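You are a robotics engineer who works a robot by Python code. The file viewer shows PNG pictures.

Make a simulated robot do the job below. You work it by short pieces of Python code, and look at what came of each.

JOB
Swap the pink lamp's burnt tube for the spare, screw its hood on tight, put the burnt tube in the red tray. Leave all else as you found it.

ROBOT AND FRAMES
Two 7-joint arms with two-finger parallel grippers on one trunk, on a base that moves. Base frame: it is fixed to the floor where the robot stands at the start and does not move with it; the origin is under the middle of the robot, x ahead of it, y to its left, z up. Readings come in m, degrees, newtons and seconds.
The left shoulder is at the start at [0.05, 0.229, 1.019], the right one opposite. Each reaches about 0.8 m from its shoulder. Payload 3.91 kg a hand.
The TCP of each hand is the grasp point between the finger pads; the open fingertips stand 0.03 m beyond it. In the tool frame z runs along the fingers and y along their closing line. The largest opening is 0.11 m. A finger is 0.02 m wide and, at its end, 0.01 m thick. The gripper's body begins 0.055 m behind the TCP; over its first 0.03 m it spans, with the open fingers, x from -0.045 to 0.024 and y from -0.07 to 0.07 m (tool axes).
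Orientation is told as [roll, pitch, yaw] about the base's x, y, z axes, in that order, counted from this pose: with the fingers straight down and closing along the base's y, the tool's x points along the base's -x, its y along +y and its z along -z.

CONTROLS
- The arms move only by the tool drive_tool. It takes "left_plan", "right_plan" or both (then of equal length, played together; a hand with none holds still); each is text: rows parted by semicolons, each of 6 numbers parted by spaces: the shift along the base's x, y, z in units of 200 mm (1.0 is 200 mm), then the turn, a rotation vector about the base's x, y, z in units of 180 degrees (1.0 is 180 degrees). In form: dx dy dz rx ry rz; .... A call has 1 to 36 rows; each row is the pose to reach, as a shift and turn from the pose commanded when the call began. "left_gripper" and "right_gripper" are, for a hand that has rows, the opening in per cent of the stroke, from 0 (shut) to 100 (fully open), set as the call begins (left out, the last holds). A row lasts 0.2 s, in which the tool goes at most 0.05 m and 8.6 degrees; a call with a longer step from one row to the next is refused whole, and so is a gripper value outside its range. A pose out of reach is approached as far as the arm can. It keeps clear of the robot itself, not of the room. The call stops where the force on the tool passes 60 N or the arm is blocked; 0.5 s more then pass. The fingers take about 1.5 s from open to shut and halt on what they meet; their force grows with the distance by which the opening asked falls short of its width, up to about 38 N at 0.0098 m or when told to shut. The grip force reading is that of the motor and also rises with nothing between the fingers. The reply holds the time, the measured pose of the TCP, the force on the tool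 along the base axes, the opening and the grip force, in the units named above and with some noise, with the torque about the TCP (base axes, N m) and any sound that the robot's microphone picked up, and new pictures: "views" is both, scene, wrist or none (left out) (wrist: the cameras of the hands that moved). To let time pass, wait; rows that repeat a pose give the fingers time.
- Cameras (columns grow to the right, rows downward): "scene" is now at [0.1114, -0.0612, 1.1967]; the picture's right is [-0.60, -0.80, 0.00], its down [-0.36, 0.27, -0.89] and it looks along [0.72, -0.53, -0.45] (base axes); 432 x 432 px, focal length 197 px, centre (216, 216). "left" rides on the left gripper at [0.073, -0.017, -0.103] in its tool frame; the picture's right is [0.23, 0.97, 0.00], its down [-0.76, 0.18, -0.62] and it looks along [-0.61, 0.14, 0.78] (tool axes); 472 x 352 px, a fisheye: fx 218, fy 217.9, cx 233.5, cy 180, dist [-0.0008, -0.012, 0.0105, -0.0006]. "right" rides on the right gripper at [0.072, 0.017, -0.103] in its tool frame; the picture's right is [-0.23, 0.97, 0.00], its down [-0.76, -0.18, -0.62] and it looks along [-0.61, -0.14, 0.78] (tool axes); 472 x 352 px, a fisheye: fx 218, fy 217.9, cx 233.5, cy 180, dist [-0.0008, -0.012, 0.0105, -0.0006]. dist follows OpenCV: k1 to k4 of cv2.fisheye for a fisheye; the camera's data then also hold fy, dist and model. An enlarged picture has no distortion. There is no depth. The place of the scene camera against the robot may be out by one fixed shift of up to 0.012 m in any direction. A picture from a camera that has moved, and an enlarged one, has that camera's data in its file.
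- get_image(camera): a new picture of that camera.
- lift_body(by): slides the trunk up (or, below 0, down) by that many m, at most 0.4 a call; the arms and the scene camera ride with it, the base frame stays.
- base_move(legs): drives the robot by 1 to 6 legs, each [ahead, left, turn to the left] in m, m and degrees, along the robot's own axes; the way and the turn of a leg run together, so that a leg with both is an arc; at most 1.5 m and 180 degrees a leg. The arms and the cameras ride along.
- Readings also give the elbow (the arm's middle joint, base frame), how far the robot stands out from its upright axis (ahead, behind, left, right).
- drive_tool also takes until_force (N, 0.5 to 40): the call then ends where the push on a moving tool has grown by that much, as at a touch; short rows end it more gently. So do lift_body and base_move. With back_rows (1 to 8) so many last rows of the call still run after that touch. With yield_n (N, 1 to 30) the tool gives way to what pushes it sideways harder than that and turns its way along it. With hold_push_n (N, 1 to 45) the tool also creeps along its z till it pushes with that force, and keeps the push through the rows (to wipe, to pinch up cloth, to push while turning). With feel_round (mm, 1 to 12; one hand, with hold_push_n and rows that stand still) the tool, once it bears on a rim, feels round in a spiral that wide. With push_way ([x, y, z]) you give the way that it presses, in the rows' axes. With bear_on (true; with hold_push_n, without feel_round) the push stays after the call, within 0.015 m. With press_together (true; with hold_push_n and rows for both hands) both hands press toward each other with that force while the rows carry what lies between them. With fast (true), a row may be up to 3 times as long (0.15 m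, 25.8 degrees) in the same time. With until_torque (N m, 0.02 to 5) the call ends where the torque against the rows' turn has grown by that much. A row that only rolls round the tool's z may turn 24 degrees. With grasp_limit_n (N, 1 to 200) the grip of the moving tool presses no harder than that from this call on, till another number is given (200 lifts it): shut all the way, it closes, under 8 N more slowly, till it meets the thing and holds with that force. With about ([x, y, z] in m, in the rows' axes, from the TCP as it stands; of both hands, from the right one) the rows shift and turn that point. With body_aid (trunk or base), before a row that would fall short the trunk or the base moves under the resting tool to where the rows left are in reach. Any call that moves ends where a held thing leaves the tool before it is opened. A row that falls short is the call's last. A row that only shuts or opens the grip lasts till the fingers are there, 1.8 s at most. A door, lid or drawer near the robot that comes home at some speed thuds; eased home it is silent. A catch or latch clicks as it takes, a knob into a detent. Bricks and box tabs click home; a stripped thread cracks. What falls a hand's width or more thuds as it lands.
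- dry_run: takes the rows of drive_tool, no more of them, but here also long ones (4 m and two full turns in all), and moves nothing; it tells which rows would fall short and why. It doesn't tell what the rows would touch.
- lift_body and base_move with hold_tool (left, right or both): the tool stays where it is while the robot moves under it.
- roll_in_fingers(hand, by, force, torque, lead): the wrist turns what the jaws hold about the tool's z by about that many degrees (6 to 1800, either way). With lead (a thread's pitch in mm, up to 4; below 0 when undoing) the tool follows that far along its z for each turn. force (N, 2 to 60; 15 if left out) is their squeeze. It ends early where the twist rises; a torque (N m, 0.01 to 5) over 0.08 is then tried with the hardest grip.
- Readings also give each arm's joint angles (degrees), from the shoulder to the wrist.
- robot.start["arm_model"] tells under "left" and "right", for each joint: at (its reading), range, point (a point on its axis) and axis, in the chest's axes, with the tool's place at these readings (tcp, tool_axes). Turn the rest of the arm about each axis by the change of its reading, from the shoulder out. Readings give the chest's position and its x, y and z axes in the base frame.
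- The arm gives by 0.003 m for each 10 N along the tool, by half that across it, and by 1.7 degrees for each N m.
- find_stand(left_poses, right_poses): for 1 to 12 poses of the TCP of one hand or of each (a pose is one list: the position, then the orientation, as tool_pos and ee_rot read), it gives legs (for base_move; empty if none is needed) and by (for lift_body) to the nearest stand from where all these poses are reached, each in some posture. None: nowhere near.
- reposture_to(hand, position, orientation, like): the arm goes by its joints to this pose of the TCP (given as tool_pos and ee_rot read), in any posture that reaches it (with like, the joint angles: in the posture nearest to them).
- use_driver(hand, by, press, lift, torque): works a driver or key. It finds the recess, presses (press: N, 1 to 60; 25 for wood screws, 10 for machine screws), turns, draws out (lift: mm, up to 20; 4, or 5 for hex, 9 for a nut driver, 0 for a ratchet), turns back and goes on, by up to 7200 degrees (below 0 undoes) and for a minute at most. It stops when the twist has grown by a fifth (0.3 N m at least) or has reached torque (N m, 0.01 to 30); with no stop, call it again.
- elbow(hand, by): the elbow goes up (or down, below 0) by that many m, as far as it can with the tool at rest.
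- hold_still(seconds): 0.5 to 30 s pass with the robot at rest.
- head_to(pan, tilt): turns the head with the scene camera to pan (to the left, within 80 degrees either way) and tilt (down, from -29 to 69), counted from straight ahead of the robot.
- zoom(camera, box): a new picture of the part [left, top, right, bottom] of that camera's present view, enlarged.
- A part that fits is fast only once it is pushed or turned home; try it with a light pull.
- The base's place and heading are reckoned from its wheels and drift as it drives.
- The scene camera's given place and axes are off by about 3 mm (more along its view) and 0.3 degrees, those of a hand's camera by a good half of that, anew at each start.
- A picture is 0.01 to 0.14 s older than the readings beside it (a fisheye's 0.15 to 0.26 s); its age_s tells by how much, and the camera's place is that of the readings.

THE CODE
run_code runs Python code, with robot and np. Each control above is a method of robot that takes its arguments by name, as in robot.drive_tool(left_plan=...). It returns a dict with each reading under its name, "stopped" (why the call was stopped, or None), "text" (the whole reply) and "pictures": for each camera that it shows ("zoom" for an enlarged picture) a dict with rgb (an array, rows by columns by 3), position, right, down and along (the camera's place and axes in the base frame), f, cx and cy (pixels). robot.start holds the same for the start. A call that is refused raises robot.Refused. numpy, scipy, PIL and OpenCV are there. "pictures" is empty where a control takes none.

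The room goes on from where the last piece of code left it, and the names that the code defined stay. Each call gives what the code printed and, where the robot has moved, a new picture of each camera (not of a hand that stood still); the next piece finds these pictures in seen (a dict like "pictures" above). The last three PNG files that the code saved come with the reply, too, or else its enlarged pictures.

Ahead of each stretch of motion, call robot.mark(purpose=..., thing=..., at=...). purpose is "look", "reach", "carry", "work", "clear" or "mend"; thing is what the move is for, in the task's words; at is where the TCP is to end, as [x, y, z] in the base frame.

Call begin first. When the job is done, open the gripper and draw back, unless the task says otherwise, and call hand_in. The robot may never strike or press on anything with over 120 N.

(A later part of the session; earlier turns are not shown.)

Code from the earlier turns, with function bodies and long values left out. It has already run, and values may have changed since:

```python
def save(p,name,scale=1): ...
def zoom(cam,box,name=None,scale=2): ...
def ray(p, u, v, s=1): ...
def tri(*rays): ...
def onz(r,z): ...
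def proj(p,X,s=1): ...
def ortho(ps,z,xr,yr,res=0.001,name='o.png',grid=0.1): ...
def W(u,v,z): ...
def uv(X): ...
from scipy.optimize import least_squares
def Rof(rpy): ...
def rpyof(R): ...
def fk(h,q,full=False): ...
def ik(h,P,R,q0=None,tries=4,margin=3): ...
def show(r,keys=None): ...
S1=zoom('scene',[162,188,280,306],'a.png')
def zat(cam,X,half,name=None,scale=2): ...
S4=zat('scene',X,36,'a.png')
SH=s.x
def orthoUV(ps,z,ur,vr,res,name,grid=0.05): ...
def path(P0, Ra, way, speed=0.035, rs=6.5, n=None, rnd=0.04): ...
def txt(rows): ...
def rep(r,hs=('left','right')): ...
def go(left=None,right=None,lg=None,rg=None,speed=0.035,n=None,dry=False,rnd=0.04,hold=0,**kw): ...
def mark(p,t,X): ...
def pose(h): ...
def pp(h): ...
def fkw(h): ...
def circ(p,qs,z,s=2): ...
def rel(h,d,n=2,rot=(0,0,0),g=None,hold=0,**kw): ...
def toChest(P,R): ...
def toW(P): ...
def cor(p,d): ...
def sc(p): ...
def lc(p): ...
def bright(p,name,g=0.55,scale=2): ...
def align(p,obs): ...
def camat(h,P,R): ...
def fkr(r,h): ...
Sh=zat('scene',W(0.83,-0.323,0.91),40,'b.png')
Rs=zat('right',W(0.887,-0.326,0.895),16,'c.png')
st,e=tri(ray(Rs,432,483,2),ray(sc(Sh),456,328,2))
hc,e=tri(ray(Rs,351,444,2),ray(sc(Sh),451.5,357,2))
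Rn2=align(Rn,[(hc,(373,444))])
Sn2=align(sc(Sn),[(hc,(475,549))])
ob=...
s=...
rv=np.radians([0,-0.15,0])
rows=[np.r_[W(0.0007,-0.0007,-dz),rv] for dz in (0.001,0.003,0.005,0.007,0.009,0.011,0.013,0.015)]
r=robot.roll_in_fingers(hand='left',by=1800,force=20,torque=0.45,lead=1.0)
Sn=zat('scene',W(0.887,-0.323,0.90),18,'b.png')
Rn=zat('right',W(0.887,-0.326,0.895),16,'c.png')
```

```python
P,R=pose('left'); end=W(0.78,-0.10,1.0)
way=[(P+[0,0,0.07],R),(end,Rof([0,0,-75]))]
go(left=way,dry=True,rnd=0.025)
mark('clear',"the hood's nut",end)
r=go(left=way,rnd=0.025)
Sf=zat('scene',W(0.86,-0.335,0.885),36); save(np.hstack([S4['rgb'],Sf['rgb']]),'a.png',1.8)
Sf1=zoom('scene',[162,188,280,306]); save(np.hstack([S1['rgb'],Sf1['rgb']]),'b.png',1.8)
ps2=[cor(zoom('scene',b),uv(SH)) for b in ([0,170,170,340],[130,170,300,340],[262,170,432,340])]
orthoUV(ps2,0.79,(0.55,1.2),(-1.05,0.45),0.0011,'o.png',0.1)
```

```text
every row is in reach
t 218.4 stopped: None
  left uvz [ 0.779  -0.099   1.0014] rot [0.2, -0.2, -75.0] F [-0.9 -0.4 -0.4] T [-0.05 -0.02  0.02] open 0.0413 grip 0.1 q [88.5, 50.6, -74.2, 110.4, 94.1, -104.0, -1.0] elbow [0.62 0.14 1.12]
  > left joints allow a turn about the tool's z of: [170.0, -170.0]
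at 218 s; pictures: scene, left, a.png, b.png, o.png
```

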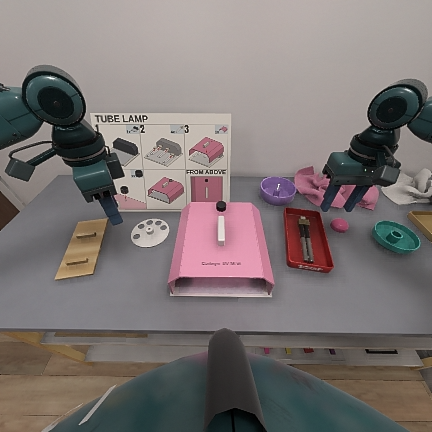

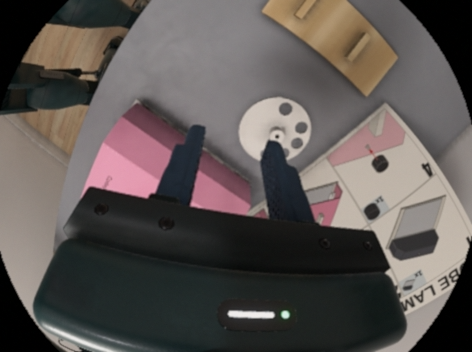

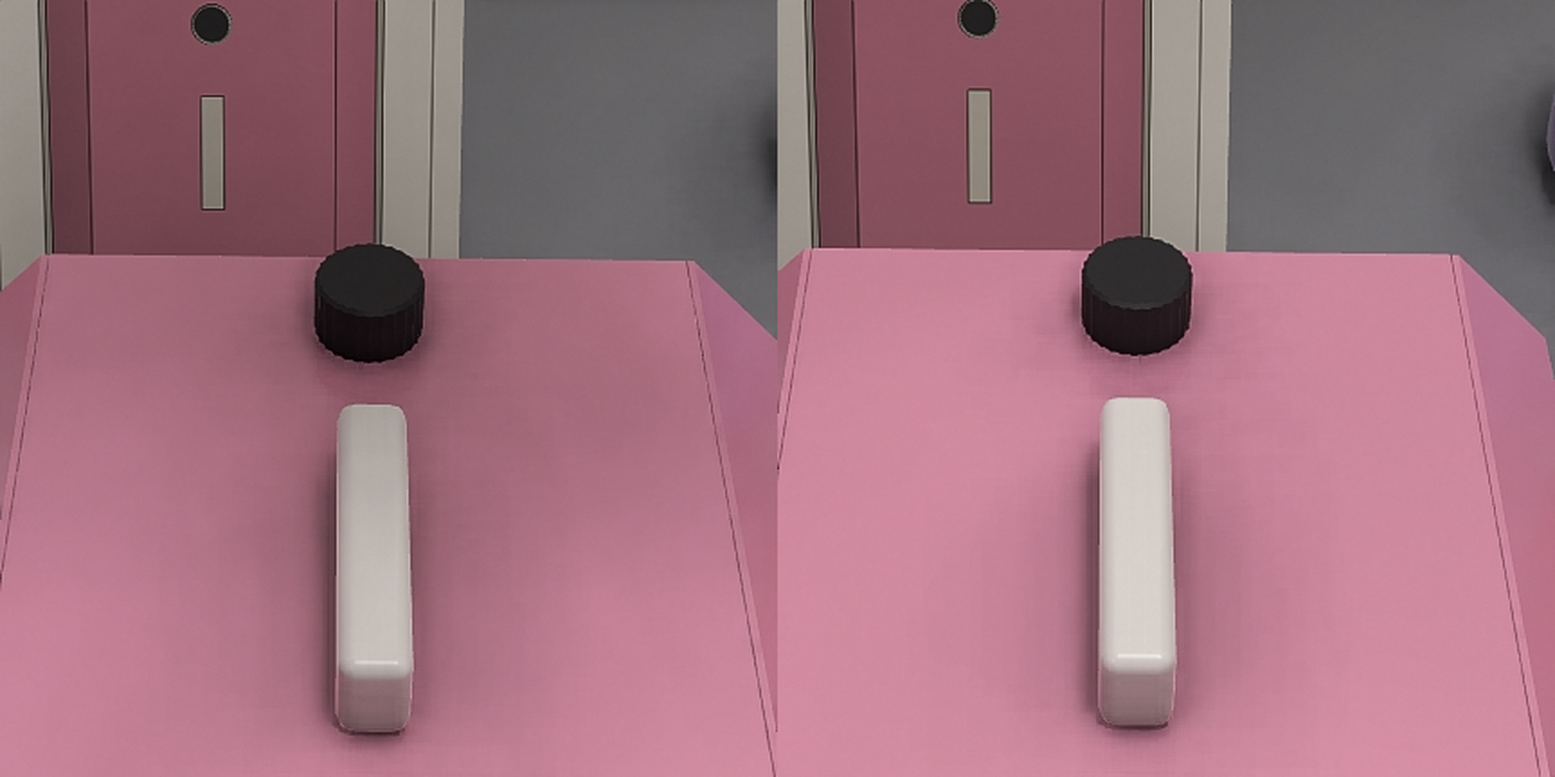

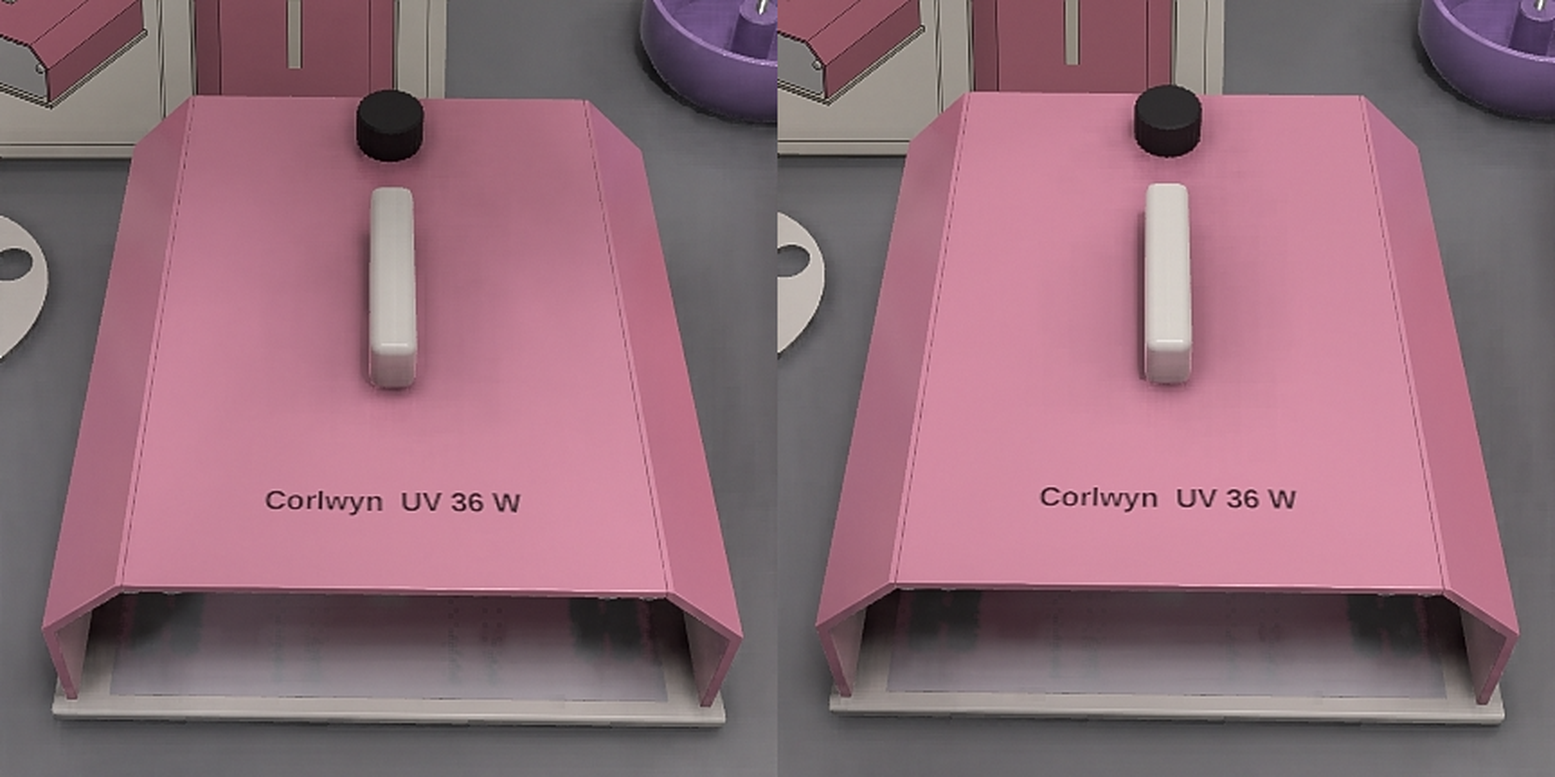

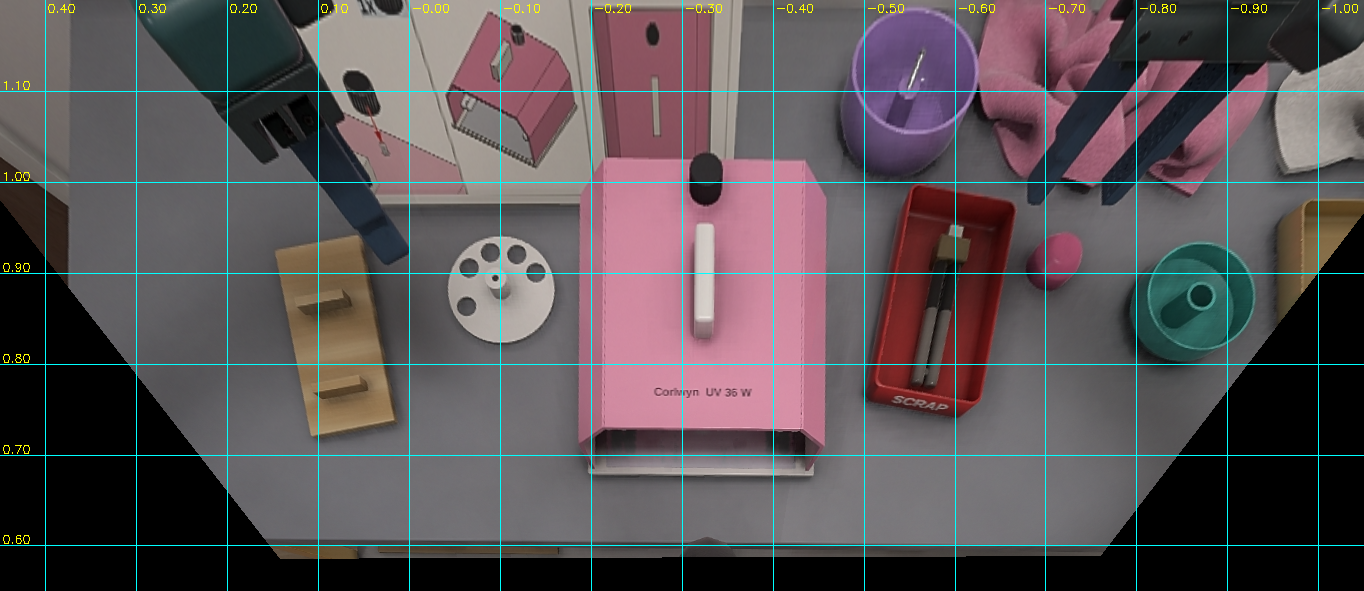

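Request:
hand_in()

```text
Handed in.
```

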